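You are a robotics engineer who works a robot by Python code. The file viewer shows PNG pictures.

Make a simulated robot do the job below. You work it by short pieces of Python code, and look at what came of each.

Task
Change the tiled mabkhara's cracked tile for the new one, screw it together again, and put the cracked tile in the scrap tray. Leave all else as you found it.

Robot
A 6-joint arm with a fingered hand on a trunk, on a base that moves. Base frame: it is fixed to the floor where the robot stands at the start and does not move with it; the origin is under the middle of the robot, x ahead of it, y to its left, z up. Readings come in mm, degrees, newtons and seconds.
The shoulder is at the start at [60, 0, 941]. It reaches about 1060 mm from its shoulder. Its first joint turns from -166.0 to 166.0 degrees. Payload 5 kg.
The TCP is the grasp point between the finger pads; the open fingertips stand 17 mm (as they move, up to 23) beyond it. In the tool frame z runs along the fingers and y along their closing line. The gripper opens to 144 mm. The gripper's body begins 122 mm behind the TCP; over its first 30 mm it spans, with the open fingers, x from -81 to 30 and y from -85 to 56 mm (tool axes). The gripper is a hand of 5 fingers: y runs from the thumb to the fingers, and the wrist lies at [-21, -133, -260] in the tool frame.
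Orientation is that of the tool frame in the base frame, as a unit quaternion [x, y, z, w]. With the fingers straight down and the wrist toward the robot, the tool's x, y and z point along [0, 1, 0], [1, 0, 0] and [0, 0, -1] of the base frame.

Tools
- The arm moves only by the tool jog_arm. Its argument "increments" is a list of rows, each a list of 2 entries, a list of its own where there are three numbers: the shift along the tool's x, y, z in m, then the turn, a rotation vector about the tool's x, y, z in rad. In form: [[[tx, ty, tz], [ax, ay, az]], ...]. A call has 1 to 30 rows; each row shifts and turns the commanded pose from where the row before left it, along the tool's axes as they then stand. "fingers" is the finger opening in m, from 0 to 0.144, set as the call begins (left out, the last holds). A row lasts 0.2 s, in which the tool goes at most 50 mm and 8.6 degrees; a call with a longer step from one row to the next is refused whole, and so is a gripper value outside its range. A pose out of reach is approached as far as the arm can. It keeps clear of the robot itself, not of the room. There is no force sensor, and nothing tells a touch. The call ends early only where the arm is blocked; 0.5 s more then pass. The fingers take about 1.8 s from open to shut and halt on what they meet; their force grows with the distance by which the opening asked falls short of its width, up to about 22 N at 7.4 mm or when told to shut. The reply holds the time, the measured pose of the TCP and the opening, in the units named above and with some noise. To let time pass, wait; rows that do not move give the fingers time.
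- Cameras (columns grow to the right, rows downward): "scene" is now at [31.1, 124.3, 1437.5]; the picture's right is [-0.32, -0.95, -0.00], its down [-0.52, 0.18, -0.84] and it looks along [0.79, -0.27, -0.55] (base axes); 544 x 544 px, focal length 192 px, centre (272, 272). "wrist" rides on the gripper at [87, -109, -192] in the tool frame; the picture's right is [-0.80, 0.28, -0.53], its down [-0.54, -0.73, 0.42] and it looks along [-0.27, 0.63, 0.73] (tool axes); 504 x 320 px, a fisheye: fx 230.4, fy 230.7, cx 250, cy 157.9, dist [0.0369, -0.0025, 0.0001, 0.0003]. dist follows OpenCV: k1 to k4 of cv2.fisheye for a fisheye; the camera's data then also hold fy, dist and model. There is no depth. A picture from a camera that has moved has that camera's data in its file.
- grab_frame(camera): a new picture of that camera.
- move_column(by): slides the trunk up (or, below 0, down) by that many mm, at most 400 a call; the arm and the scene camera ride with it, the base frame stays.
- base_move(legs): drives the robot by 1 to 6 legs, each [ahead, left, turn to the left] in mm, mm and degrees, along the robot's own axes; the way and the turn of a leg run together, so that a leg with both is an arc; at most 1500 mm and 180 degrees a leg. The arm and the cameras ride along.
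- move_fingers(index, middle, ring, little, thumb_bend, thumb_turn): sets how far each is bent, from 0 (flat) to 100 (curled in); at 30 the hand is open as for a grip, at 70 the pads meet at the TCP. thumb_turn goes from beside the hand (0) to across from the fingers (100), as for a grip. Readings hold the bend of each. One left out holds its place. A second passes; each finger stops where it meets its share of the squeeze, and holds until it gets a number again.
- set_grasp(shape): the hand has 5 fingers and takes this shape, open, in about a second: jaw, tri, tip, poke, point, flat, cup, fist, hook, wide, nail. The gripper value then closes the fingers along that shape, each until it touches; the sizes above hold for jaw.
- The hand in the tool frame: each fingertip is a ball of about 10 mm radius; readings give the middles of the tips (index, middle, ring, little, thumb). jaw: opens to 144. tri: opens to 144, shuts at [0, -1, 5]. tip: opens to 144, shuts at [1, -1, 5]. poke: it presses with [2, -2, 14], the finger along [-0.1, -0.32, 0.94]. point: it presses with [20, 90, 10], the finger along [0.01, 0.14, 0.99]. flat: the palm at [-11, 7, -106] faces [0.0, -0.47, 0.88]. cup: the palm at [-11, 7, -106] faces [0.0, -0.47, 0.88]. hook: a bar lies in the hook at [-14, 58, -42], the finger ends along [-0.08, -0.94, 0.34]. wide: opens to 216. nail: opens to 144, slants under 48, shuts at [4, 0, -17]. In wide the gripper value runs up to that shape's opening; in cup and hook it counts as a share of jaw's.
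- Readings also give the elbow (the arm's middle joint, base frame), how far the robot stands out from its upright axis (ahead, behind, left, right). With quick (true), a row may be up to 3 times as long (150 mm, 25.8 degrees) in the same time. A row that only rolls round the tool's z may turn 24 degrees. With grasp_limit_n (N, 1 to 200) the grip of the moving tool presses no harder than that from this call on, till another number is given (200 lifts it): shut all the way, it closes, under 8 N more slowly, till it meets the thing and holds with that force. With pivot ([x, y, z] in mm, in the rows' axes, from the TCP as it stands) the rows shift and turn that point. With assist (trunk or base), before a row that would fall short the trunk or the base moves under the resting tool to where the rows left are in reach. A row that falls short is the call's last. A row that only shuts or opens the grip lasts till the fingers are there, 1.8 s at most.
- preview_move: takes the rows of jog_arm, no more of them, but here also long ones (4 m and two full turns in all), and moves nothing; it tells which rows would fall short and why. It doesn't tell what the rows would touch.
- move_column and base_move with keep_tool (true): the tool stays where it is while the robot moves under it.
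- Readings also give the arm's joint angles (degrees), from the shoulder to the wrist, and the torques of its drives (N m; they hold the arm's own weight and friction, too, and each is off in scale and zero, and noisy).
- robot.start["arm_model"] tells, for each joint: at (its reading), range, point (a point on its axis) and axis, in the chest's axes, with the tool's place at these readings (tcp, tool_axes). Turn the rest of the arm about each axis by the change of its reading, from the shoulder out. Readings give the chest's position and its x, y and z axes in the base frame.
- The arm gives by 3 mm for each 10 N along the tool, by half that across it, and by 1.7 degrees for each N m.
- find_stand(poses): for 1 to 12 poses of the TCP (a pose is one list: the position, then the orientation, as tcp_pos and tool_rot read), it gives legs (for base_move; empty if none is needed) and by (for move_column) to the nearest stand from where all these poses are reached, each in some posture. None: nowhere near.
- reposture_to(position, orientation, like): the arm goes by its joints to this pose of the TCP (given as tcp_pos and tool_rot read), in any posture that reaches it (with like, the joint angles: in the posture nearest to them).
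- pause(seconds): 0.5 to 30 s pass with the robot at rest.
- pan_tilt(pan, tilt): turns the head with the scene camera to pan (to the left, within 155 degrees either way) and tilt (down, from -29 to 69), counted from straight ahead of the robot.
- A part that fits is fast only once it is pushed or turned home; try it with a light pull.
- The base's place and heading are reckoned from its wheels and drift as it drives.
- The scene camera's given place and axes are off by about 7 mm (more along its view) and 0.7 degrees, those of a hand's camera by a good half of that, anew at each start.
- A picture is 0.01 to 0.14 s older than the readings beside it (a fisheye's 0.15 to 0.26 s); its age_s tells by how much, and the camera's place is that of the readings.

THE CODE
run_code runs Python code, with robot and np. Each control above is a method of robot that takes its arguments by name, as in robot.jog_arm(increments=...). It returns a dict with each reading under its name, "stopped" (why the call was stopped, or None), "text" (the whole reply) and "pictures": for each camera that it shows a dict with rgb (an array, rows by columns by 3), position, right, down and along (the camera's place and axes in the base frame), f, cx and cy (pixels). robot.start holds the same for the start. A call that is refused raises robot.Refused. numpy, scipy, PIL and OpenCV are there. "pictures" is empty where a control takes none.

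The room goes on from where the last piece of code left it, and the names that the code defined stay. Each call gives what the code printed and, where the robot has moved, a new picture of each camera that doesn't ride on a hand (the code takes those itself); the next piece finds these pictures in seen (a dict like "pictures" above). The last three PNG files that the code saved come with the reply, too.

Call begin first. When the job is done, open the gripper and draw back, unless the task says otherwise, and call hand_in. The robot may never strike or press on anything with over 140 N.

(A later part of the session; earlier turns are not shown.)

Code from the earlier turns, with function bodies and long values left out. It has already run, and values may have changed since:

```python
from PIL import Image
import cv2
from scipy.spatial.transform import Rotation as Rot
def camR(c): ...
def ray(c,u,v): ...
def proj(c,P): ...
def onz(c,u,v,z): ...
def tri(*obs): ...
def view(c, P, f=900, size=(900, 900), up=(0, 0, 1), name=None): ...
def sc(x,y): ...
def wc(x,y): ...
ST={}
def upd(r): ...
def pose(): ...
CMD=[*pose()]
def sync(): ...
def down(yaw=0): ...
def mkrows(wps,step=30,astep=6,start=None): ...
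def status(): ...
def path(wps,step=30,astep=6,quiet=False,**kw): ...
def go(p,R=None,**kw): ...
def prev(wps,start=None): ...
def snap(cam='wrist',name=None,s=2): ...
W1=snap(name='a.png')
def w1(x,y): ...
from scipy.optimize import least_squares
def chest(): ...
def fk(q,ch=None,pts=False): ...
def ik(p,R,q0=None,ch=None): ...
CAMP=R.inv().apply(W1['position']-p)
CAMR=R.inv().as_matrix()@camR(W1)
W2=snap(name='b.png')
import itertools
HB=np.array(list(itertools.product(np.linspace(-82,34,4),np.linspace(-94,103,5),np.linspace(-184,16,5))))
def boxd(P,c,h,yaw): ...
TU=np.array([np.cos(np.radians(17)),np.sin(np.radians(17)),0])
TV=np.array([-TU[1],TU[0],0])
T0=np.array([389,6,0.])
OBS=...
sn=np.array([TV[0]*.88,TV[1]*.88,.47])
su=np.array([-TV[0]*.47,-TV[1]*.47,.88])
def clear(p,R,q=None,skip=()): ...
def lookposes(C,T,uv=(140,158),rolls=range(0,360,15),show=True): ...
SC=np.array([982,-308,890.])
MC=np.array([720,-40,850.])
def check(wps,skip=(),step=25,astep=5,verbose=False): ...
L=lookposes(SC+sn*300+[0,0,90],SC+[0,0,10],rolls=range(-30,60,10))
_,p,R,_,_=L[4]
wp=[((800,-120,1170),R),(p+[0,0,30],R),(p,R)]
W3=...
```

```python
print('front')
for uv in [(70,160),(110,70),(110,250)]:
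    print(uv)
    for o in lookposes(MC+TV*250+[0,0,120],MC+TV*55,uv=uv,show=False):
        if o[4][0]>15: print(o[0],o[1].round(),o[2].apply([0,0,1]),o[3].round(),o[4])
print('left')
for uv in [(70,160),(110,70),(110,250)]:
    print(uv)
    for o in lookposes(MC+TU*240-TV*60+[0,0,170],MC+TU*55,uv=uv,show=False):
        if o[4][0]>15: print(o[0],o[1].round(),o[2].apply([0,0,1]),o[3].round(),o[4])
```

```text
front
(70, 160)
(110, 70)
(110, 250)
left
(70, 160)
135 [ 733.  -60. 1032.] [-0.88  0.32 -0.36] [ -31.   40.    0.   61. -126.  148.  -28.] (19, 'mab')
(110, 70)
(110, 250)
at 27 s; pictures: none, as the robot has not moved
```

```python
rng=np.random.default_rng(0)
def camat(p,R):
    c=dict(W1); M=R.as_matrix()@CAMR
    c.update(position=p+R.apply(CAMP),right=M[:,0],down=M[:,1],along=M[:,2]); return c
def search(T,n,N=60000,minclear=35,top=6,zmin=800):
    res=[]
    for _ in range(N):
        q=np.array([rng.uniform(-60,60),rng.uniform(-35,50),0,rng.uniform(40,142),rng.uniform(-110,110),rng.uniform(20,130),rng.uniform(-160,160)])
        p,Rm=fk(q); C=p+Rm@CAMP; d=C-T; D=np.linalg.norm(d)
        if D>420 or d@n/D<0.55 or p[2]<zmin: continue
        R=Rot.from_matrix(Rm); c=camat(p,R); u,v=proj(c,T)
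        if not(60<u<200 and 50<v<260): continue
        cl=clear(p,R,q)
        if cl[0]<minclear: continue
        res.append(((d@n/D)/D**2*1e5,p,R,q,cl,D,(u,v)))
    res.sort(key=lambda x:-x[0])
    for r in res[:top]: print(round(r[0],2),r[1].round(),r[2].apply([0,0,1]),r[3].round(),r[4],round(r[5]),np.round(r[6]))
    return res
import time;t=time.time()
RF=search(MC+TV*55,TV,N=25000);print()
RL=search(MC+TU*55,TU,N=25000);print(time.time()-t)
```

```text
0.45 [ 677.   47. 1042.] [ 0.18 -0.5  -0.85] [  18.  -34.    0.  134.   45.   62. -125.] (43, 'mab') 384 [150. 234.]
0.45 [ 831.   55. 1053.] [-0.13 -0.77 -0.63] [-34. -26.   0. 125. -31.  33. -51.] (49, 'mab') 370 [ 86. 244.]
0.45 [ 818.   66. 1084.] [-0.44 -0.85 -0.28] [-55. -19.   0. 126. -94.  66. -11.] (76, 'mab') 381 [ 71. 176.]
0.44 [ 575.    7. 1040.] [ 0.18 -0.6  -0.78] [  39.  -29.    0.  135.   53.   75. -148.] (40, 'mab') 388 [119. 170.]
0.43 [ 846.  104. 1099.] [-0.04 -0.99 -0.15] [-55. -30.   0. 129. -70.  49. -58.] (105, 'mab') 397 [ 67. 117.]
0.42 [ 801.   51. 1109.] [-0.37 -0.89 -0.26] [-49. -24.   0. 124. -80.  58. -34.] (88, 'mab') 386 [ 74. 131.]

0.5 [ 796.  -35. 1098.] [-0.81 -0.49 -0.32] [ -44.    7.    0.   99. -101.   91.   -8.] (79, 'mab') 337 [ 68. 129.]
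0.48 [ 914.  -31. 1019.] [-0.92 -0.34 -0.22] [-46.  42.   0.  52. -91. 118. -65.] (50, 'perf') 399 [145. 158.]
0.41 [ 942.  -64. 1023.] [-0.59 -0.7  -0.4 ] [-42.  26.   0.  70. -62.  83. -74.] (45, 'perf') 372 [ 93. 151.]
14.559293746948242
at 27 s; pictures: none, as the robot has not moved
```

```python
_,p,R,*_=RL[0]
wp=[(CMD[0]+[0,0,50],None),(p+[0,0,20],R),(p,R)]
if check(wp)>30:
    path(wp); W4=snap(); view(W4,MC+[0,0,30],f=1100,name='a.png')
_,p,R,*_=RF[1]
wp=[(p+[0,0,20],R),(p,R)]
if check(wp)>30:
    path(wp); W5=snap(name='c.png'); view(W5,MC+[0,0,30],f=1300,name='b.png')
```

```text
worst (55, 'sign', array([ 929., -285., 1087.])) max dq 9.9 end q [ -44.    7.    0.   99. -101.   91.   -8.]
t 29.6 tcp [ 796.7  -36.1 1096.8] err [ 0.51 -0.66 -0.89] rot err [-0.31  0.03 -0.05] w 144.1 J [-44.3, 6.8, 0.0, 99.0, -101.5, 90.7, -7.3] stop None
worst (49, 'mab', array([ 831.,   55., 1053.])) max dq 13.2 end q [-34. -26.   0. 125. -31.  33. -51.]
t 33.5 tcp [ 832.8   53.5 1053.6] err [ 1.42 -1.11  0.18] rot err [ 0.18 -0.12 -0.22] w 144.1 J [-33.9, -25.4, 0.0, 124.8, -30.9, 32.7, -50.6] stop None
at 34 s; pictures: scene, a.png, c.png, b.png
```

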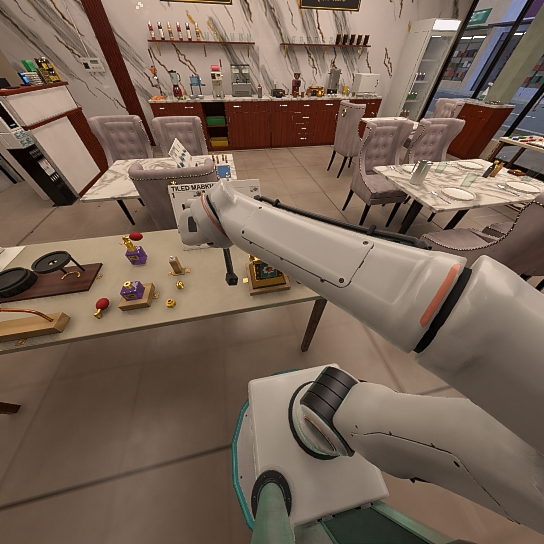

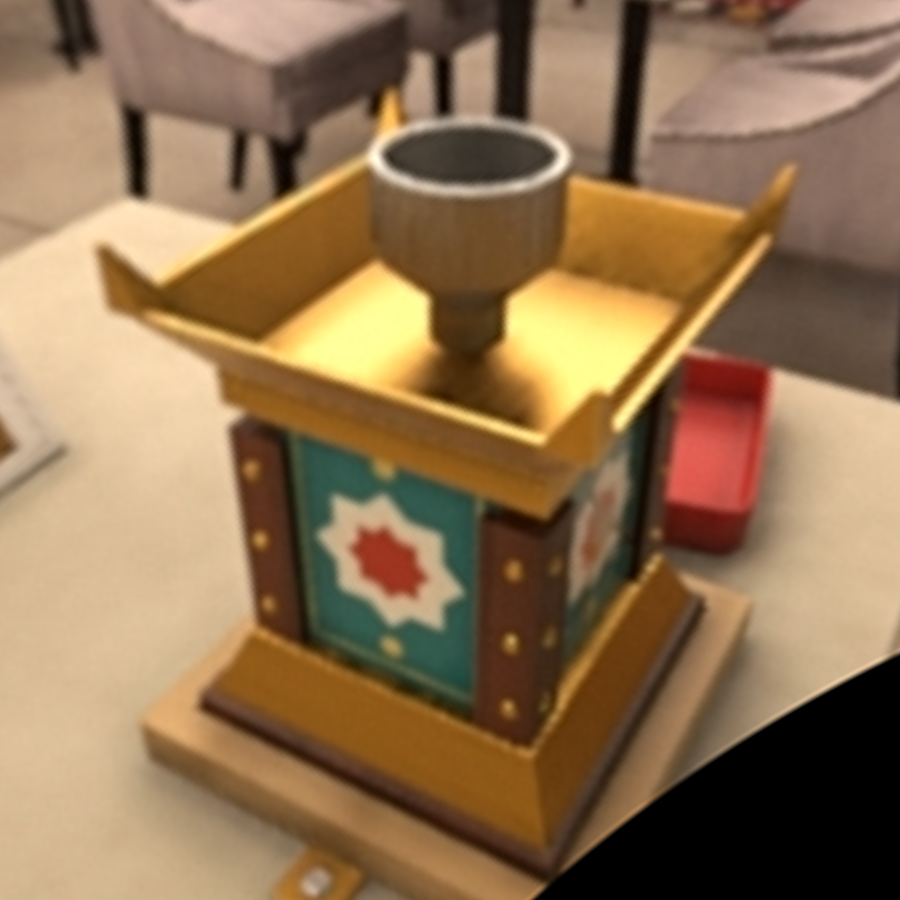

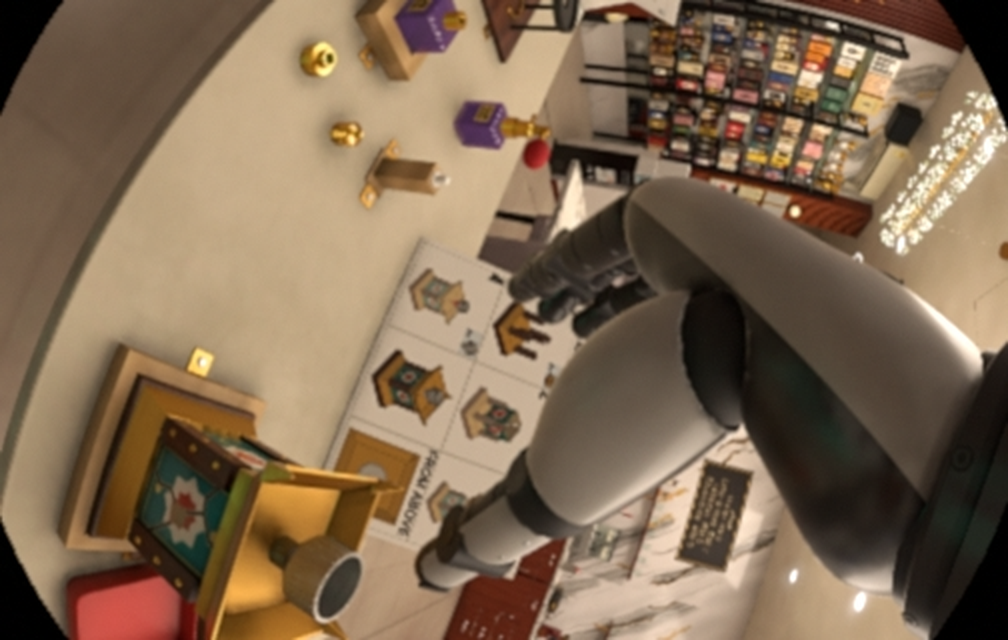

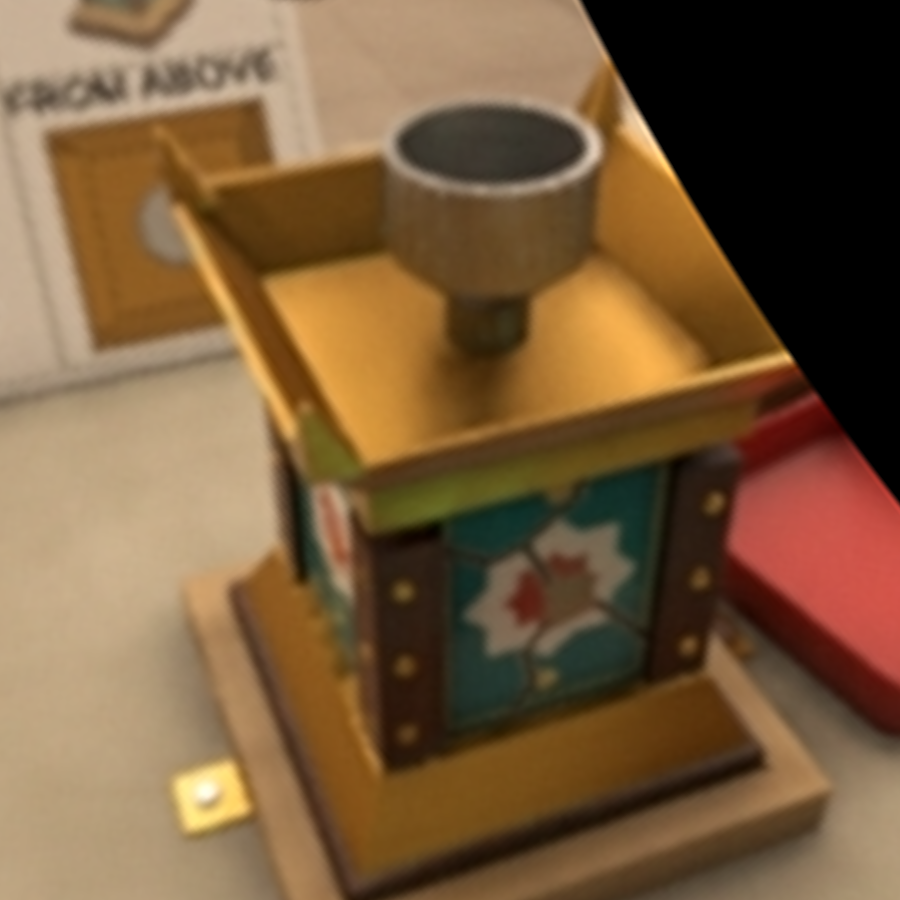

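```python
import pickle
VIEWS={'W2':W2,'W3':W3,'W4':W4,'W5':W5}
def shot(key,name=None):
    upd(robot.pause(seconds=0.6))
    c=robot.grab_frame(camera='wrist')['pictures']['wrist']
    c['tcp'],c['R']=pose(); VIEWS[key]=c
    if name: Image.fromarray(c['rgb']).resize((1008,640),Image.LANCZOS).save(name)
    return c
# poses: camera near/above the mabkhara
cands=[]
for yaw in (-150,-120,-90,-60,-30,0):
    R=down(yaw)
    for off in [(90,0),(110,-60)]:
        p=np.array([720,-40,1020.])-R.apply([off[0],off[1],0])
        q,e=ik(p,R); c=camat(p,R)
        print(yaw,off,p.round(),q.round(),round(e),clear(p,R,q),proj(c,[720,-40,970]).round(),proj(c,[720,-40,770]).round(),proj(c,[545,-225,830]).round())
```

```text
-150 (90, 0) [ 675.   38. 1020.] [-24.  -5.   0. 103. -71. 109.  68.] 0 (30, 'mab') [160. 177.] [139. 215.] [176.  96.]
-150 (110, -60) [ 613.   25. 1020.] [-16. -10.   0. 108. -69. 103.  64.] 0 (30, 'mab') [116. 213.] [114. 237.] [154. 107.]
-120 (90, 0) [ 642.    5. 1020.] [-14. -15.   0. 112. -57.  79.  48.] 0 (30, 'mab') [160. 177.] [139. 215.] [225. 128.]
-120 (110, -60) [ 595.  -37. 1020.] [ -5. -12.   0. 110. -52.  72.  41.] 0 (30, 'mab') [116. 213.] [114. 237.] [207. 141.]
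-90 (90, 0) [ 630.  -40. 1020.] [  0. -15.   0. 112. -28.  55.   7.] 0 (30, 'mab') [160. 177.] [139. 215.] [258. 177.]
-90 (110, -60) [ 610. -100. 1020.] [  5.  -6.   0. 104. -23.  54.   1.] 0 (30, 'mab') [116. 213.] [114. 237.] [243. 194.]
-60 (90, 0) [ 642.  -85. 1020.] [ 10.  -4.   0. 102.   3.  57. -47.] 0 (30, 'mab') [160. 177.] [139. 215.] [270. 236.]
-60 (110, -60) [ 655. -147. 1020.] [  9.   6.   0.  91.   2.  58. -46.] 0 (30, 'mab') [116. 213.] [114. 237.] [254. 259.]
-30 (90, 0) [ 675. -118. 1020.] [ 12.  10.   0.  86.  12.  77. -86.] 0 (30, 'mab') [160. 177.] [139. 215.] [254. 299.]
-30 (110, -60) [ 717. -165. 1020.] [  8.  19.   0.  74.  10.  77. -81.] 0 (30, 'mab') [116. 213.] [114. 237.] [235. 326.]
0 (90, 0) [ 720. -130. 1020.] [   9.   25.    0.   65.    5.  103. -116.] 0 (30, 'mab') [160. 177.] [139. 215.] [202. 350.]
0 (110, -60) [ 780. -150. 1020.] [   3.   32.    0.   56.    5.  102. -110.] 0 (30, 'mab') [116. 213.] [114. 237.] [179. 379.]
at 34 s; pictures: none, as the robot has not moved
```

```python
plan=[(-30,(90,0),1030),(-30,(110,90),1030),(-75,(130,90),1030),(-75,(100,-40),1030),(-120,(130,-20),1030),(-120,(100,90),1030),(-150,(90,40),1030)]
ims=[]
go(CMD[0]+[0,0,20],quiet=True)
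for i,(yaw,off,z) in enumerate(plan):
    R=down(yaw);p=np.array([720,-40,z])-R.apply([off[0],off[1],0])
    wp=[(p,R)]
    if check(wp)>25:
        path(wp,quiet=True); c=shot('C%d'%i); ims.append(c['rgb'])
while len(ims)%2: ims.append(ims[0]*0)
Image.fromarray(np.vstack([np.hstack(ims[i:i+2]) for i in range(0,len(ims),2)])).save('a.png')
status()
```

```text
worst (40, 'mab', array([ 675., -118., 1030.])) max dq 9.2 end q [ 12.  10.   0.  85.  11.  78. -86.]
worst (40, 'mab', array([ 653., -111., 1030.])) max dq 3.1 end q [ 22.   5.   0.  90.  11.  85. -98.]
worst (40, 'mab', array([ 585.,  -80., 1030.])) max dq 8.0 end q [ 15. -24.   0. 118.  -5.  59. -34.]
worst (40, 'mab', array([ 582.,   -6., 1030.])) max dq 3.7 end q [  6.  -4.   0. 100. -10.  55. -22.]
worst (40, 'mab', array([ 630.,  -93., 1030.])) max dq 8.0 end q [ -8. -19.   0. 114. -54.  77.  42.]
worst (40, 'mab', array([ 614.,   24., 1030.])) max dq 4.2 end q [-28. -22.   0. 117. -64.  92.  53.]
worst (40, 'mab', array([ 683.,   84., 1030.])) max dq 3.6 end q [-30.  -4.   0. 100. -74. 116.  68.]
t 52.9 tcp [ 710.7   57.4 1028.9] err [ 1.06 -0.54 -1.1 ] rot err [-0.26  0.02  0.25] w 144.1 J [-30.1, -4.3, 0.0, 100.6, -73.9, 115.4, 68.2] stop None
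at 53 s; pictures: scene, a.png
```

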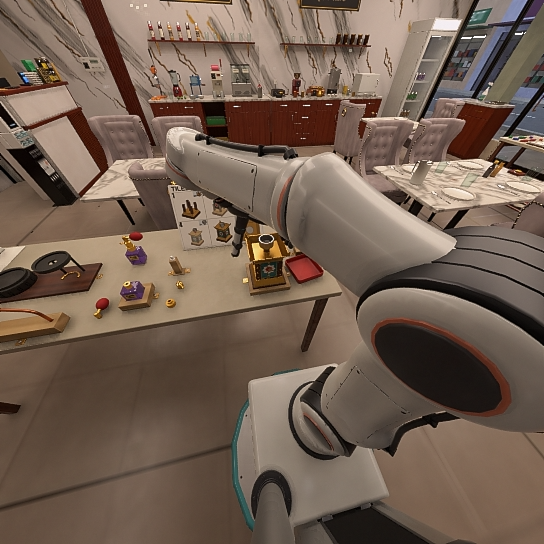

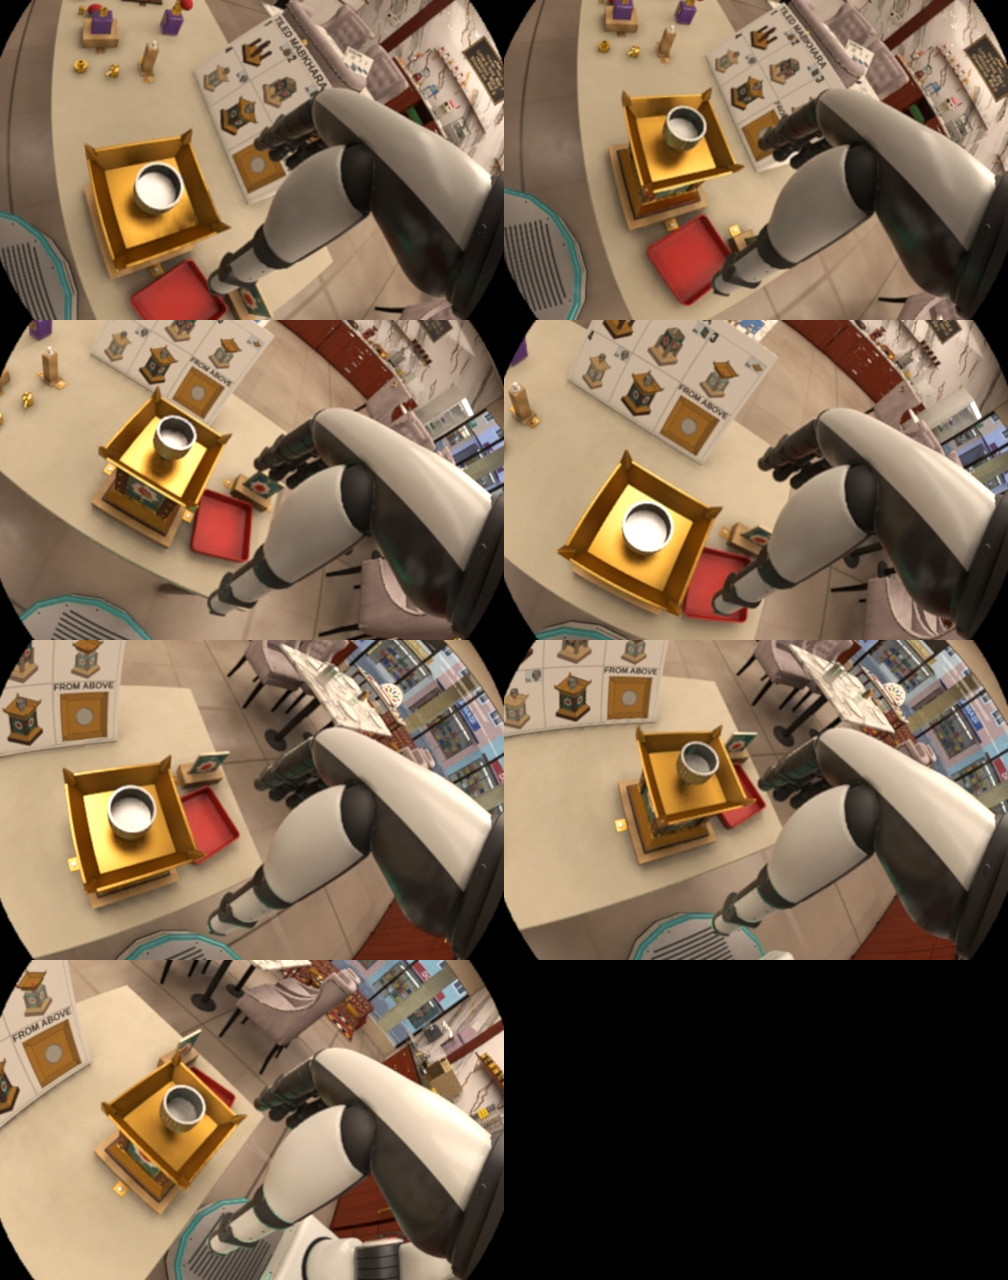

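```python
for k,c in VIEWS.items():
    if 'tcp' in c: print(k,c['R'].inv().apply(c['position']-c['tcp']),np.degrees(Rot.from_matrix(c['R'].inv().as_matrix()@camR(c)@CAMR.T).as_rotvec()))
# hand mask: static pixels
poly=np.array([(250,135),(310,85),(345,85),(504,170),(504,320),(435,320),(365,218),(280,272),(225,302),(203,290),(225,248),(260,222),(275,180),(252,160)])
mask=np.full((320,504),255,np.uint8);cv2.fillPoly(mask,[poly],0)
yy,xx=np.mgrid[:320,:504];mask[np.hypot(xx-250,yy-158)>255]=0
sift=cv2.SIFT_create(contrastThreshold=0.015)
def rays(c,uv):
    x=(uv[:,0]-c['cx'])/c['f'];y=(uv[:,1]-c['cy'])/c['fy'];td=np.hypot(x,y);k=c['dist'];t=td.copy()
    for _ in range(15): t=td/(1+k[0]*t**2+k[1]*t**4+k[2]*t**6+k[3]*t**8)
    s=np.sin(t)/np.maximum(td,1e-9); return np.c_[x*s,y*s,np.cos(t)]
def feats(c):
    g=cv2.cvtColor(c['rgb'],cv2.COLOR_RGB2GRAY);g=cv2.resize(g,None,fx=2,fy=2,interpolation=cv2.INTER_CUBIC)
    kp,d=sift.detectAndCompute(g,cv2.resize(mask,None,fx=2,fy=2,interpolation=cv2.INTER_NEAREST))
    uv=(np.array([k.pt for k in kp])-0.25+0.5)/2-0.5
    d=np.sqrt(d/d.sum(1,keepdims=True))
    return uv,d,rays(c,uv)
FE={k:feats(c) for k,c in VIEWS.items()}
def matches(a,b,ratio=.8):
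    ua,da,ra=FE[a];ub,db,rb=FE[b];D=np.sqrt(np.maximum(2-2*da@db.T,0))
    j=D.argmin(1);s=np.sort(D,1);ok=(s[:,0]<ratio*s[:,1])&(D.argmin(0)[j]==np.arange(len(j)))
    i=np.where(ok)[0];j=j[i]
    A=ra[i]@camR(VIEWS[a]).T;B=rb[j]@camR(VIEWS[b]).T;t=VIEWS[b]['position']-VIEWS[a]['position']
    n=np.cross(t,A);n/=np.linalg.norm(n,axis=1)[:,None];e=np.abs((n*B).sum(1))
    g=e<0.03
    return i[g],j[g]
keys=list(VIEWS);MT={}
for a,b in itertools.combinations(keys,2):
    MT[a,b]=matches(a,b)
print({k:len(v[0]) for k,v in MT.items()})
```

```text
C0 [  87.31 -109.09 -193.26] [-0.1  -0.12 -0.07]
C1 [  87.87 -109.61 -192.06] [-0.07  0.    0.04]
C2 [  86.77 -108.19 -191.57] [-0.07 -0.04 -0.01]
C3 [  86.31 -109.36 -191.22] [0.07 0.05 0.1 ]
C4 [  87.56 -109.4  -192.18] [ 0.03 -0.08 -0.01]
C5 [  86.5  -107.47 -191.54] [ 0.12 -0.03  0.11]
C6 [  87.45 -107.54 -192.54] [ 0.26 -0.02 -0.01]
{('W2', 'W3'): 93, ('W2', 'W4'): 82, ('W2', 'W5'): 81, ('W2', 'C0'): 85, ('W2', 'C1'): 154, ('W2', 'C2'): 355, ('W2', 'C3'): 288, ('W2', 'C4'): 58, ('W2', 'C5'): 55, ('W2', 'C6'): 39, ('W3', 'W4'): 144, ('W3', 'W5'): 61, ('W3', 'C0'): 112, ('W3', 'C1'): 113, ('W3', 'C2'): 126, ('W3', 'C3'): 171, ('W3', 'C4'): 100, ('W3', 'C5'): 82, ('W3', 'C6'): 99, ('W4', 'W5'): 184, ('W4', 'C0'): 209, ('W4', 'C1'): 189, ('W4', 'C2'): 136, ('W4', 'C3'): 151, ('W4', 'C4'): 128, ('W4', 'C5'): 128, ('W4', 'C6'): 46, ('W5', 'C0'): 134, ('W5', 'C1'): 126, ('W5', 'C2'): 121, ('W5', 'C3'): 113, ('W5', 'C4'): 52, ('W5', 'C5'): 73, ('W5', 'C6'): 27, ('C0', 'C1'): 553, ('C0', 'C2'): 100, ('C0', 'C3'): 123, ('C0', 'C4'): 55, ('C0', 'C5'): 50, ('C0', 'C6'): 12, ('C1', 'C2'): 91, ('C1', 'C3'): 99, ('C1', 'C4'): 49, ('C1', 'C5'): 48, ('C1', 'C6'): 15, ('C2', 'C3'): 342, ('C2', 'C4'): 90, ('C2', 'C5'): 108, ('C2', 'C6'): 53, ('C3',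 'C4'): 138, ('C3', 'C5'): 120, ('C3', 'C6'): 79, ('C4', 'C5'): 598, ('C4', 'C6'): 151, ('C5', 'C6'): 120}
at 53 s; pictures: none, as the robot has not moved
```

```python
def orth(M):
    U,_,V=np.linalg.svd(M);return U@V
def solveHE(keys,MT,sp=0.6,sr=0.08):
    n=len(keys);P0=[np.array(VIEWS[k]['position'],float) for k in keys];R0=[orth(camR(VIEWS[k])) for k in keys]
    prs=[(keys.index(a),keys.index(b),FE[a][2][m[0]],FE[b][2][m[1]]) for (a,b),m in MT.items() if a in keys and b in keys and len(m[0])>8]
    def cams(x):
        out=[]
        for i in range(n):
            d=x[6+6*i:12+6*i]
            out.append((P0[i]+R0[i]@(x[:3]+d[:3]),R0[i]@cv2.Rodrigues(np.radians(x[3:6]+d[3:]))[0]))
        return out
    def f(x,raw=False):
        C=cams(x);r=[]
        for i,j,ra,rb in prs:
            A=ra@C[i][1].T;B=rb@C[j][1].T;t=C[j][0]-C[i][0];t/=np.linalg.norm(t)
            na=np.cross(t,A);nb=np.cross(t,B)
            r.append((na*B).sum(1)/np.sqrt((na**2).sum(1)+(nb**2).sum(1))*230)
        r=np.concatenate(r)
        if raw: return r
        r=np.sign(r)*np.sqrt(np.log1p((r/sig)**2))*0.7
        pr=x[6:].reshape(n,6)/([sp]*3+[sr]*3)
        return np.r_[r,pr.ravel(),x[:3]/4,x[3:6]/.5]
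    x=np.zeros(6+6*n)
    for sig in (1.5,.6,.35):
        s=least_squares(f,x);x=s.x
    cov=np.linalg.inv(s.jac.T@s.jac)
    print('median',np.median(np.abs(f(x*0,True))),np.median(np.abs(f(x,True))));print('HE',x[:6],'sd',np.sqrt(np.diag(cov))[:6]);print(x[6:].reshape(n,6))
    return x,cams(x)
x,CS=solveHE(keys,MT)
HE=x[:6].copy()
def setcam(c,P,M):
    c=dict(c);c.update(position=P,right=M[:,0],down=M[:,1],along=M[:,2]);return c
V={k:setcam(VIEWS[k],*CS[i]) for i,k in enumerate(keys)}
```

```text
median 0.45117903163801176 0.12457940444634705
HE [-0.29  4.5   3.78 -0.27 -0.2   0.16] sd [0.55 0.36 0.65 0.05 0.04 0.05]
[[ 0.07  0.19 -0.13 -0.03 -0.01 -0.  ]
 [ 0.45  0.02 -0.62  0.01 -0.04 -0.04]
 [-0.1  -0.08  0.36 -0.05  0.09 -0.04]
 [ 0.03 -0.02  0.18  0.04  0.01 -0.01]
 [-0.23  0.51  0.19 -0.03 -0.06  0.1 ]
 [-0.21 -0.12  0.4  -0.    0.06 -0.01]
 [ 0.01  0.29 -0.16 -0.01 -0.05 -0.01]
 [-0.27 -0.39  0.17  0.04  0.01 -0.02]
 [ 0.57 -0.5   0.96 -0.03 -0.04  0.02]
 [-0.53  0.22 -0.73  0.03 -0.06 -0.03]
 [ 0.18 -0.03 -0.54  0.03  0.08  0.05]]
at 53 s; pictures: none, as the robot has not moved
```

```python
from PIL import ImageDraw
def corr(c):
    M=orth(camR(c)); return setcam(c,np.array(c['position'])+M@HE[:3],M@cv2.Rodrigues(np.radians(HE[3:]))[0])
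def shot(key,name=None,n=4):
    upd(robot.pause(seconds=0.6))
    cs=[robot.grab_frame(camera='wrist')['pictures']['wrist'] for _ in range(n)]
    c=dict(cs[0]); c['rgb']=np.mean([x['rgb'] for x in cs],0).round().astype(np.uint8)
    c=setcam(c,np.mean([x['position'] for x in cs],0),orth(np.mean([camR(x) for x in cs],0)))
    c['tcp'],c['R']=pose(); VIEWS[key]=c; V[key]=corr(c)
    if name: Image.fromarray(c['rgb']).resize((1008,640),Image.LANCZOS).save(name)
    return V[key]
def ortho(c,O,ex,ey,hw,hh,s=3,grid=10,label=''):
    # picture of plane through O; ex to the right, ey up
    W,H=int(2*hw*s),int(2*hh*s);uu,vv=np.meshgrid(np.arange(W),np.arange(H))
    P=np.array(O,float)+((uu-W/2)/s)[...,None]*np.array(ex)+((H/2-vv)/s)[...,None]*np.array(ey)
    m=proj(c,P).astype(np.float32);img=cv2.remap(c['rgb'],m[...,0],m[...,1],cv2.INTER_CUBIC)
    if grid:
        o=img.copy()
        for g in np.arange(-(hw//grid)*grid,hw+1,grid):
            for h in np.arange(-(hh//grid)*grid,hh+1,grid):
                cv2.circle(o,(int(W/2+g*s),int(H/2-h*s)),2 if (g==0 or h==0) else 1,(0,255,255) if (g==0 or h==0) else (0,80,255),-1)
        img=o
    if label: cv2.putText(img,label,(4,16),0,.55,(255,0,255),2)
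    return img
def tile(ims,nc,name):
    ims=list(ims)
    while len(ims)%nc: ims.append(ims[0]*0)
    Image.fromarray(np.vstack([np.hstack(ims[i:i+nc]) for i in range(0,len(ims),nc)])).save(name)
def gray(c): return cv2.cvtColor(c['rgb'],cv2.COLOR_RGB2GRAY).astype(np.float32)
from scipy.ndimage import map_coordinates
def samp(img,uv): return map_coordinates(img,[uv[...,1],uv[...,0]],order=1,mode='nearest')
print(tri((V['C0'],158,187),(V['C1'],685-504,124),(V['C2'],175,434-320),(V['C3'],646-504,528-320),(V['C4'],131,809-640),(V['C6'],182,1104-960)))
P=_=tri((V['C0'],158,187),(V['C1'],685-504,124),(V['C2'],175,434-320),(V['C3'],646-504,528-320),(V['C4'],131,809-640),(V['C6'],182,1104-960))[0]
tile([ortho(V[k],P,-TU,-TV,50,50,4,label=k) for k in ['C0','C1','C2','C3','C4','C5','C6','W4','W5']],3,'a.png')
```

```text
(array([707.41, -41.78, 972.03]), array([1.18, 0.78, 0.34, 2.75, 0.64, 2.81]))
at 53 s; pictures: a.png
```

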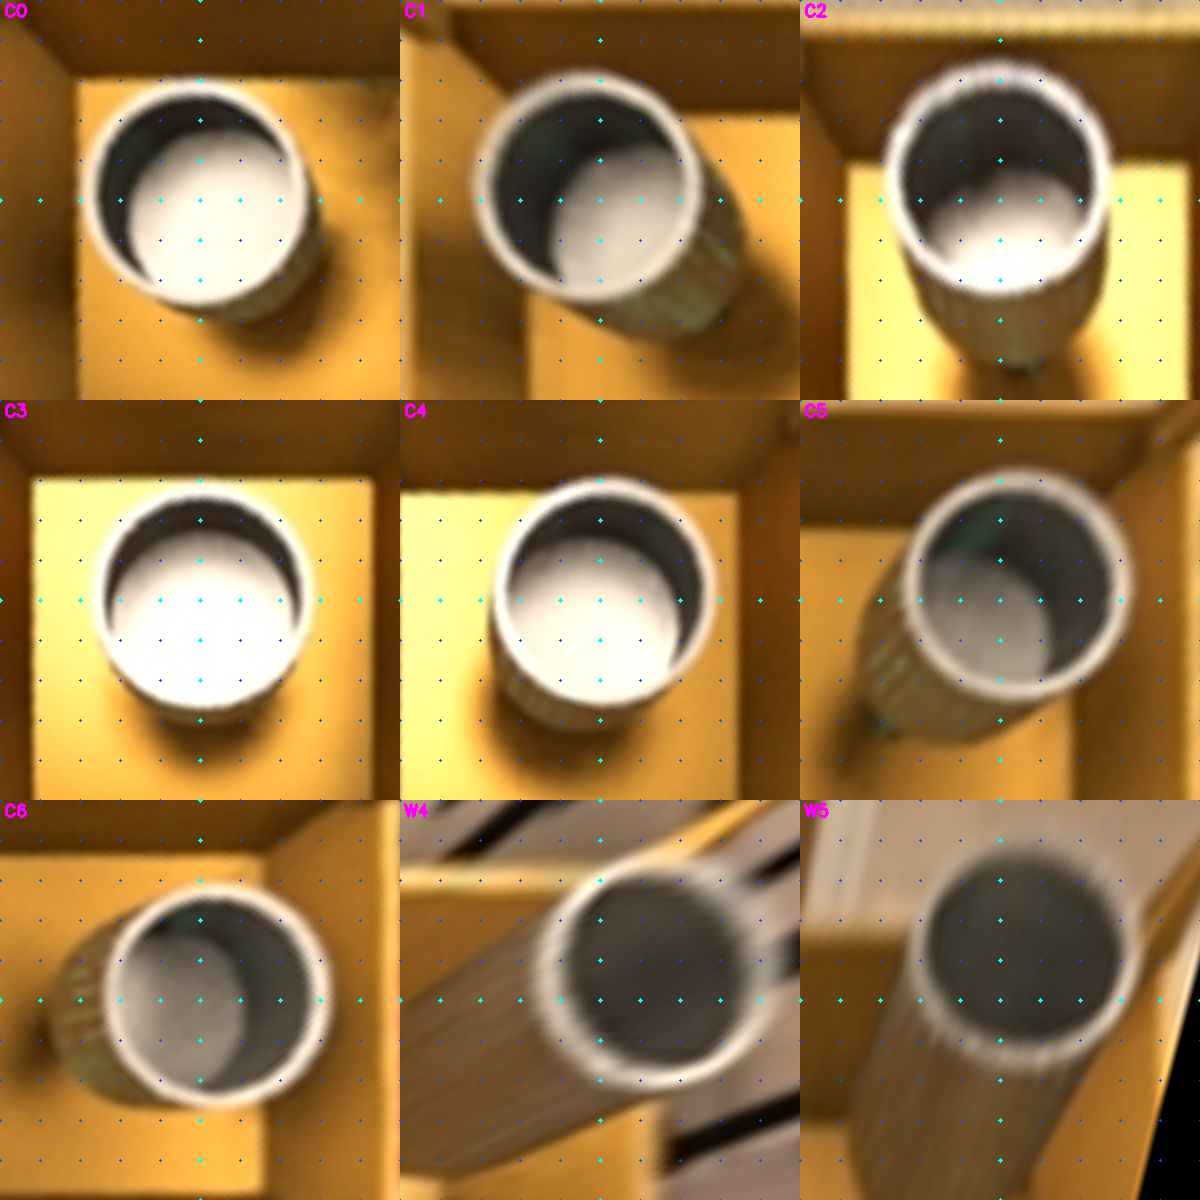

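```python
def tri2(obs):
    # obs: (cam, 3D point on its ray)
    return tri(*[(c,*proj(c,P)) for c,P in obs])
d={'C0':(-1,1.75),'C1':(-3,3.5),'C2':(-.25,5),'C3':(.5,1),'C4':(1,2),'C5':(4.5,3.75),'C6':(4.5,1),'W4':(14,7),'W5':(6.25,11.25)}
CUP,e=tri2([(V[k],P-TU*a-TV*b) for k,(a,b) in d.items()]);print(CUP,e)
Z=np.array([0,0,1.])
ims=[]
for k in ['W4','W5']:
    n=V[k]['position']-CUP;n[2]=0;n/=np.linalg.norm(n)
    ims.append(ortho(V[k],[CUP[0],CUP[1],940],np.cross(Z,n),Z,60,60,5,label=k))
tile(ims,2,'a.png')
tile([ortho(V[k],[CUP[0],CUP[1],935],-TU,-TV,100,100,3,label=k) for k in ['C0','C2','C4','C6']],2,'b.png')
```

```text
[706.82 -41.76 978.01] [0.18 0.47 0.21 0.51 0.71 0.28 0.26 0.33 0.55]
at 53 s; pictures: a.png, b.png
```

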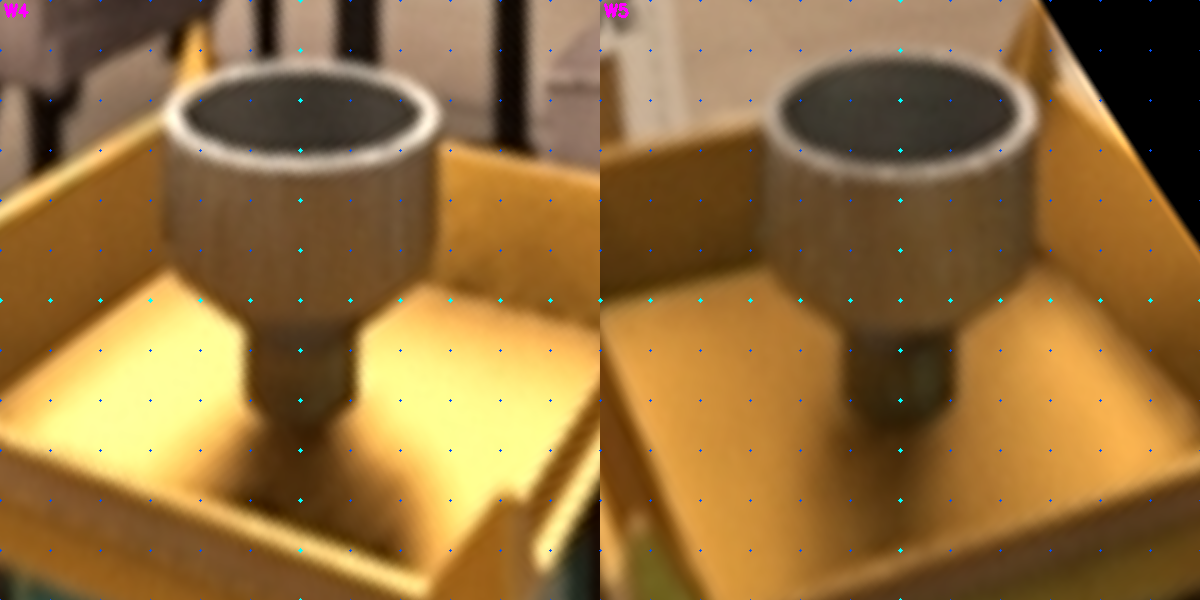

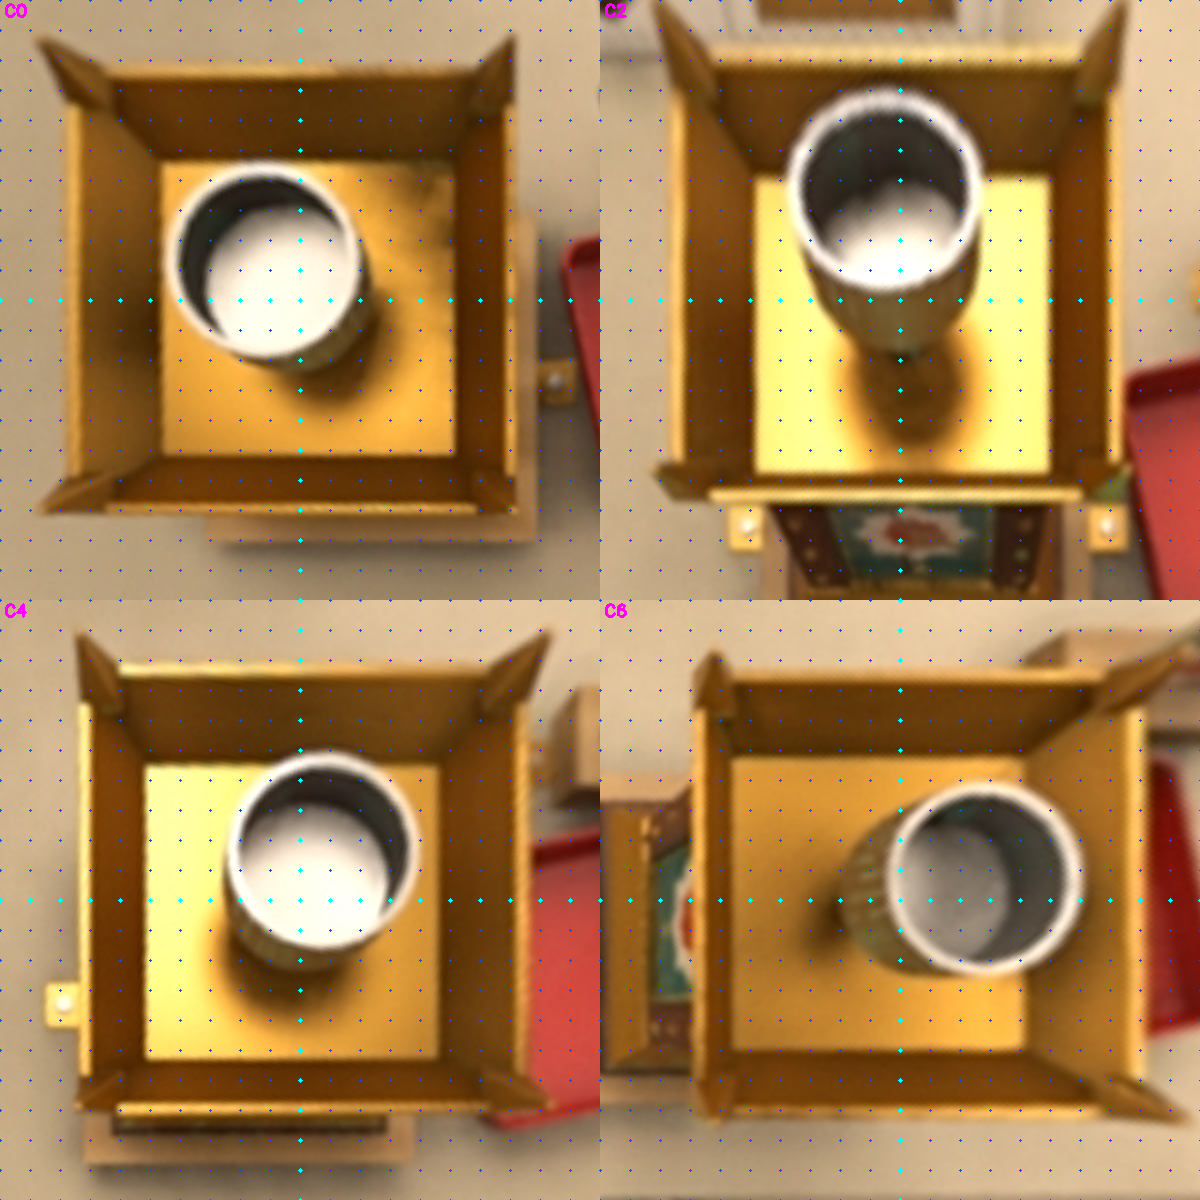

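```python
OBS['mab']=((706.8,-41.8,864),(82,82,114),17)
go((560,20,1080),down(-100))
def grip(w,**kw):
    r=upd(robot.jog_arm(increments=[[[0,0,0],[0,0,0]]],fingers=w/1000,**kw))
    return r
def tips(): print(ST['shape'],ST['width'],ST['bend'],ST['fingertips'])
ims=[]
for sh in ['jaw','tri','tip','nail']:
    upd(robot.set_grasp(shape=sh));tips()
    for w in (80,54,30,8):
        grip(w);upd(robot.pause(seconds=.5));tips()
        if w in(54,8): ims.append(robot.grab_frame(camera='wrist')['pictures']['wrist']['rgb'])
tile(ims,2,'a.png')
```

```text
t 55.3 tcp [ 559.    20.4 1078.9] err [-1.   0.4 -1.1] rot err [-0.12 -0.1   0.24] w 144.1 J [5.5, -25.8, 0.0, 112.6, -33.0, 68.9, 4.9] stop None
jaw 144.1 [30.0, 30.0, 30.0, 30.0, 30.0, 97.0] [[9.6, 82.0, 4.6], [-15.3, 82.0, 5.7], [-38.9, 82.8, 0.4], [-61.4, 79.5, -26.7], [-0.2, -83.1, 2.6]]
jaw 79.4 [48.0, 48.0, 48.0, 48.0, 48.0, 100.0] [[7.8, 49.3, 6.5], [-15.1, 49.8, 5.2], [-39.2, 51.4, 0.1], [-59.8, 54.6, -16.9], [-0.1, -50.8, 4.3]]
jaw 54.8 [55.0, 55.0, 55.0, 55.0, 55.0, 100.0] [[7.5, 37.7, 5.8], [-14.4, 36.8, 4.8], [-39.2, 37.8, -0.2], [-60.2, 41.3, -17.5], [-0.4, -38.0, 4.6]]
jaw 29.6 [62.0, 62.0, 62.0, 62.0, 62.0, 100.0] [[9.1, 25.0, 6.8], [-16.6, 24.8, 5.8], [-39.2, 26.4, -0.1], [-62.1, 28.8, -17.9], [-0.7, -24.9, 3.8]]
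jaw 7.1 [68.0, 68.0, 68.0, 67.0, 68.0, 100.0] [[7.4, 14.0, 5.9], [-15.3, 14.4, 5.8], [-38.6, 14.5, 0.4], [-61.1, 18.5, -17.0], [-0.2, -14.8, 4.7]]
tri 140.7 [31.0, 32.0, 93.0, 94.0, 30.0, 97.0] [[13.1, 80.0, 5.6], [-11.5, 78.4, 7.2], [-35.2, -10.7, -73.2], [-51.4, -12.5, -83.9], [-0.1, -81.8, 2.8]]
tri 79.6 [48.0, 48.0, 95.0, 96.0, 48.0, 100.0] [[11.8, 49.8, 5.8], [-12.6, 50.1, 5.3], [-34.9, -10.6, -78.8], [-52.3, -12.0, -88.3], [-0.4, -51.4, 4.1]]
tri 54.2 [55.0, 55.0, 95.0, 96.0, 55.0, 100.0] [[12.3, 37.2, 5.4], [-13.4, 36.4, 6.8], [-34.9, -10.6, -78.8], [-52.1, -11.5, -88.2], [0.3, -37.8, 4.8]]
tri 29.7 [61.0, 62.0, 95.0, 96.0, 61.0, 100.0] [[13.4, 24.2, 5.8], [-13.8, 24.4, 4.5], [-34.9, -10.6, -78.8], [-52.0, -11.8, -88.1], [-0.1, -25.7, 4.5]]
tri 7.6 [67.0, 67.0, 95.0, 96.0, 68.0, 100.0] [[11.5, 13.8, 6.2], [-12.2, 13.9, 6.1], [-35.1, -10.1, -79.2], [-51.8, -11.8, -87.9], [0.1, -15.1, 3.1]]
tip 133.6 [31.0, 92.0, 95.0, 96.0, 28.0, 99.0] [[1.0, 80.3, 4.6], [-13.7, -6.1, -63.9], [-35.1, -10.1, -79.2], [-51.8, -11.8, -87.9], [-0.6, -80.9, 3.0]]
tip 79.9 [48.0, 93.0, 95.0, 96.0, 47.0, 100.0] [[0.2, 50.3, 5.9], [-12.9, -6.2, -67.1], [-35.0, -10.1, -78.0], [-51.8, -11.8, -87.9], [0.3, -51.8, 4.1]]
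tip 54.8 [55.0, 93.0, 95.0, 96.0, 55.0, 100.0] [[-0.1, 36.4, 5.0], [-12.0, -5.4, -66.6], [-34.8, -10.0, -78.0], [-51.7, -10.8, -87.8], [0.0, -37.6, 3.4]]
tip 30.8 [61.0, 93.0, 95.0, 96.0, 61.0, 100.0] [[-0.1, 24.8, 6.2], [-12.5, -5.5, -66.3], [-34.8, -10.0, -78.0], [-52.0, -11.2, -88.1], [-0.2, -25.5, 4.3]]
tip 8.5 [67.0, 93.0, 95.0, 96.0, 68.0, 100.0] [[1.8, 14.4, 6.6], [-12.0, -5.2, -67.0], [-34.9, -10.0, -80.0], [-52.1, -12.5, -88.2], [-0.1, -14.5, 3.6]]
nail 130.8 [31.0, 93.0, 95.0, 96.0, 33.0, 98.0] [[0.0, 79.9, 4.4], [-12.0, -5.2, -67.0], [-34.9, -10.0, -80.0], [-52.1, -12.5, -88.2], [0.7, -81.6, 2.4]]
nail 78.9 [48.0, 93.0, 95.0, 96.0, 48.0, 100.0] [[0.4, 50.2, 4.8], [-12.0, -5.2, -67.0], [-34.3, -10.3, -78.1], [-52.1, -12.5, -88.2], [-0.7, -51.3, 3.5]]
nail 54.3 [61.0, 93.0, 95.0, 96.0, 48.0, 100.0] [[0.4, 36.4, -9.9], [-12.0, -5.2, -67.0], [-34.3, -10.3, -78.1], [-51.3, -11.1, -88.1], [0.5, -38.2, -12.2]]
nail 29.4 [71.0, 93.0, 95.0, 96.0, 48.0, 100.0] [[2.7, 24.7, -16.7], [-11.9, -4.9, -67.0], [-35.8, -9.9, -79.1], [-51.3, -11.1, -88.1], [3.5, -26.8, -17.5]]
nail 7.8 [74.0, 93.0, 95.0, 96.0, 53.0, 100.0] [[3.5, 14.9, -15.9], [-11.9, -6.1, -66.0], [-35.7, -9.7, -79.4], [-50.9, -12.3, -88.2], [2.9, -14.8, -18.2]]
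at 92 s; pictures: scene, a.png
```

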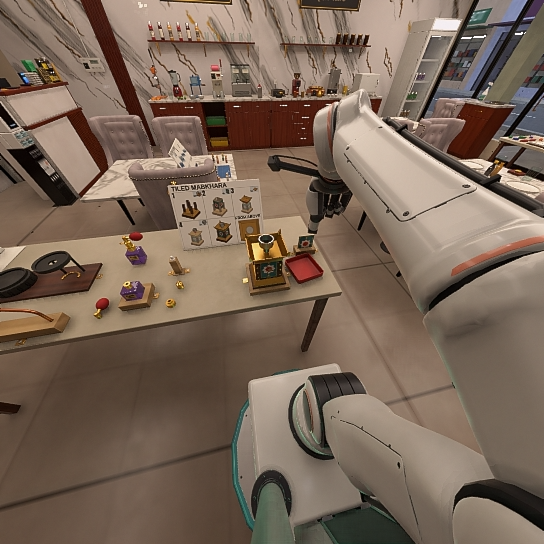

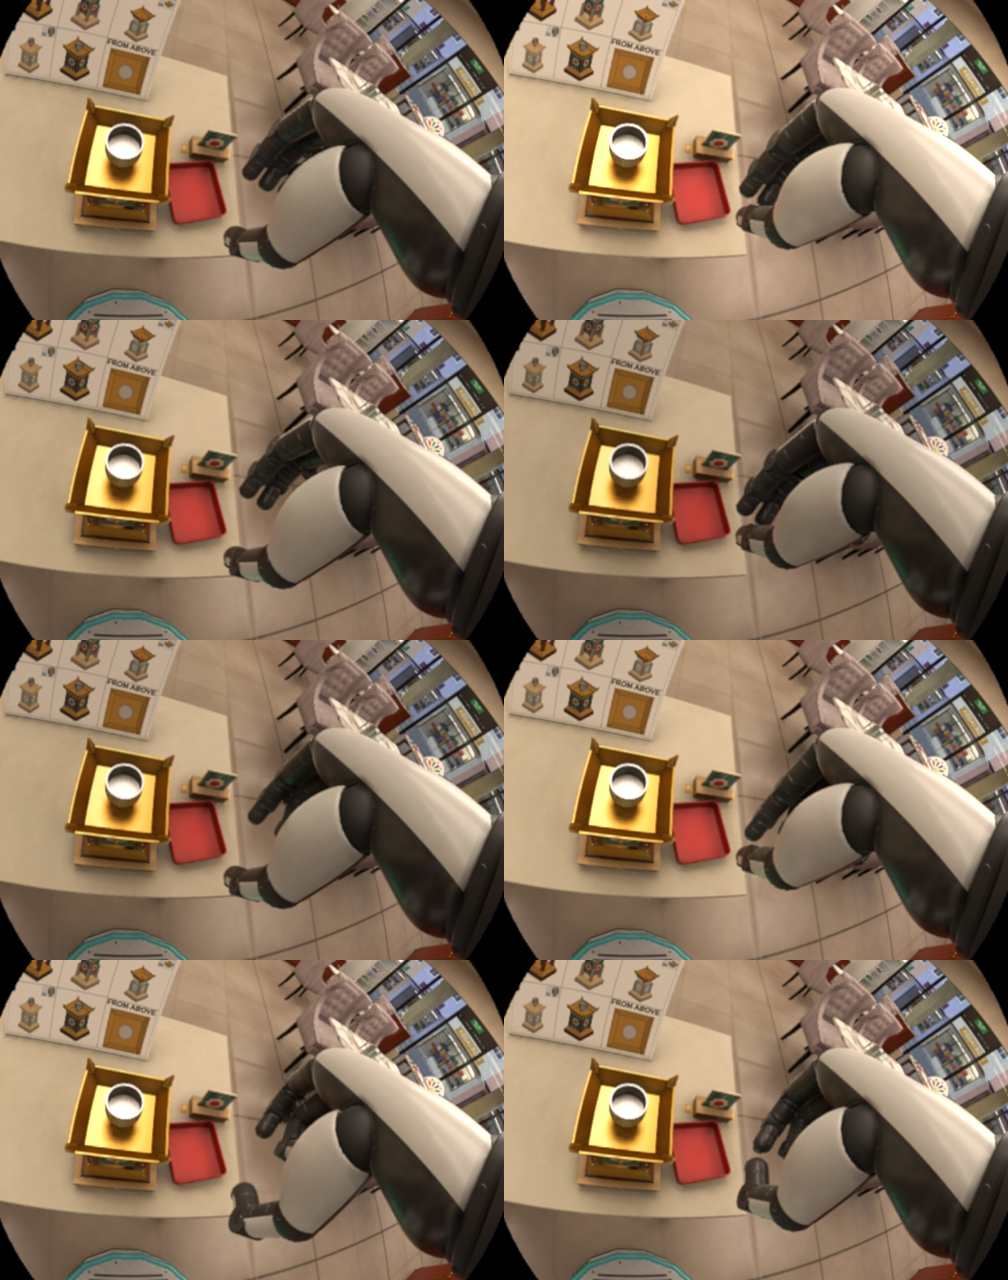

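```python
upd(robot.set_grasp(shape='tri'));grip(74)
M0=np.array([CUP[0],CUP[1],0.])
def M(a,b,z): # a: right (seen from robot), b: away from robot, about the mabkhara axis
    return M0-TU*a-TV*b+Z*z
def toM(P): P=np.array(P)-M0; return np.array([-P@TU,-P@TV,P[2]])
YAW0=17-90
shot('D0')
go(M(300,170,960),down(YAW0)); shot('D1')
go(M(290,120,930),down(YAW0+25)); shot('D2')
go(M(290,110,940),down(YAW0-30)); shot('D3')
tile([ortho(V[k],M(0,120,750),-TU,-TV,400,300,1.0,grid=50,label=k) for k in ['C2','C3','D0','C5']],2,'a.png')
tile([V[k]['rgb'] for k in ['D0','D1','D2','D3']],2,'b.png')
```

```text
t 99.3 tcp [ 468.6 -292.   960.4] err [-1.03  0.04  0.4 ] rot err [-0.23 -0.03 -0.09] w 74.5 J [25.1, 28.6, 0.0, 68.4, 4.4, 58.9, -50.1] stop None
t 101.4 tcp [ 464.1 -241.8  931.2] err [-0.48 -0.5   1.2 ] rot err [-0.3   0.13  0.2 ] w 74.5 J [30.0, 28.2, 0.0, 73.1, 15.3, 71.3, -88.8] stop None
t 105.2 tcp [ 461.9 -232.8  941.3] err [ 0.25 -1.06  1.3 ] rot err [-0.23  0.03  0.03] w 74.5 J [19.8, 15.0, 0.0, 90.6, -20.5, 44.1, 3.0] stop None
at 106 s; pictures: scene, a.png, b.png
```

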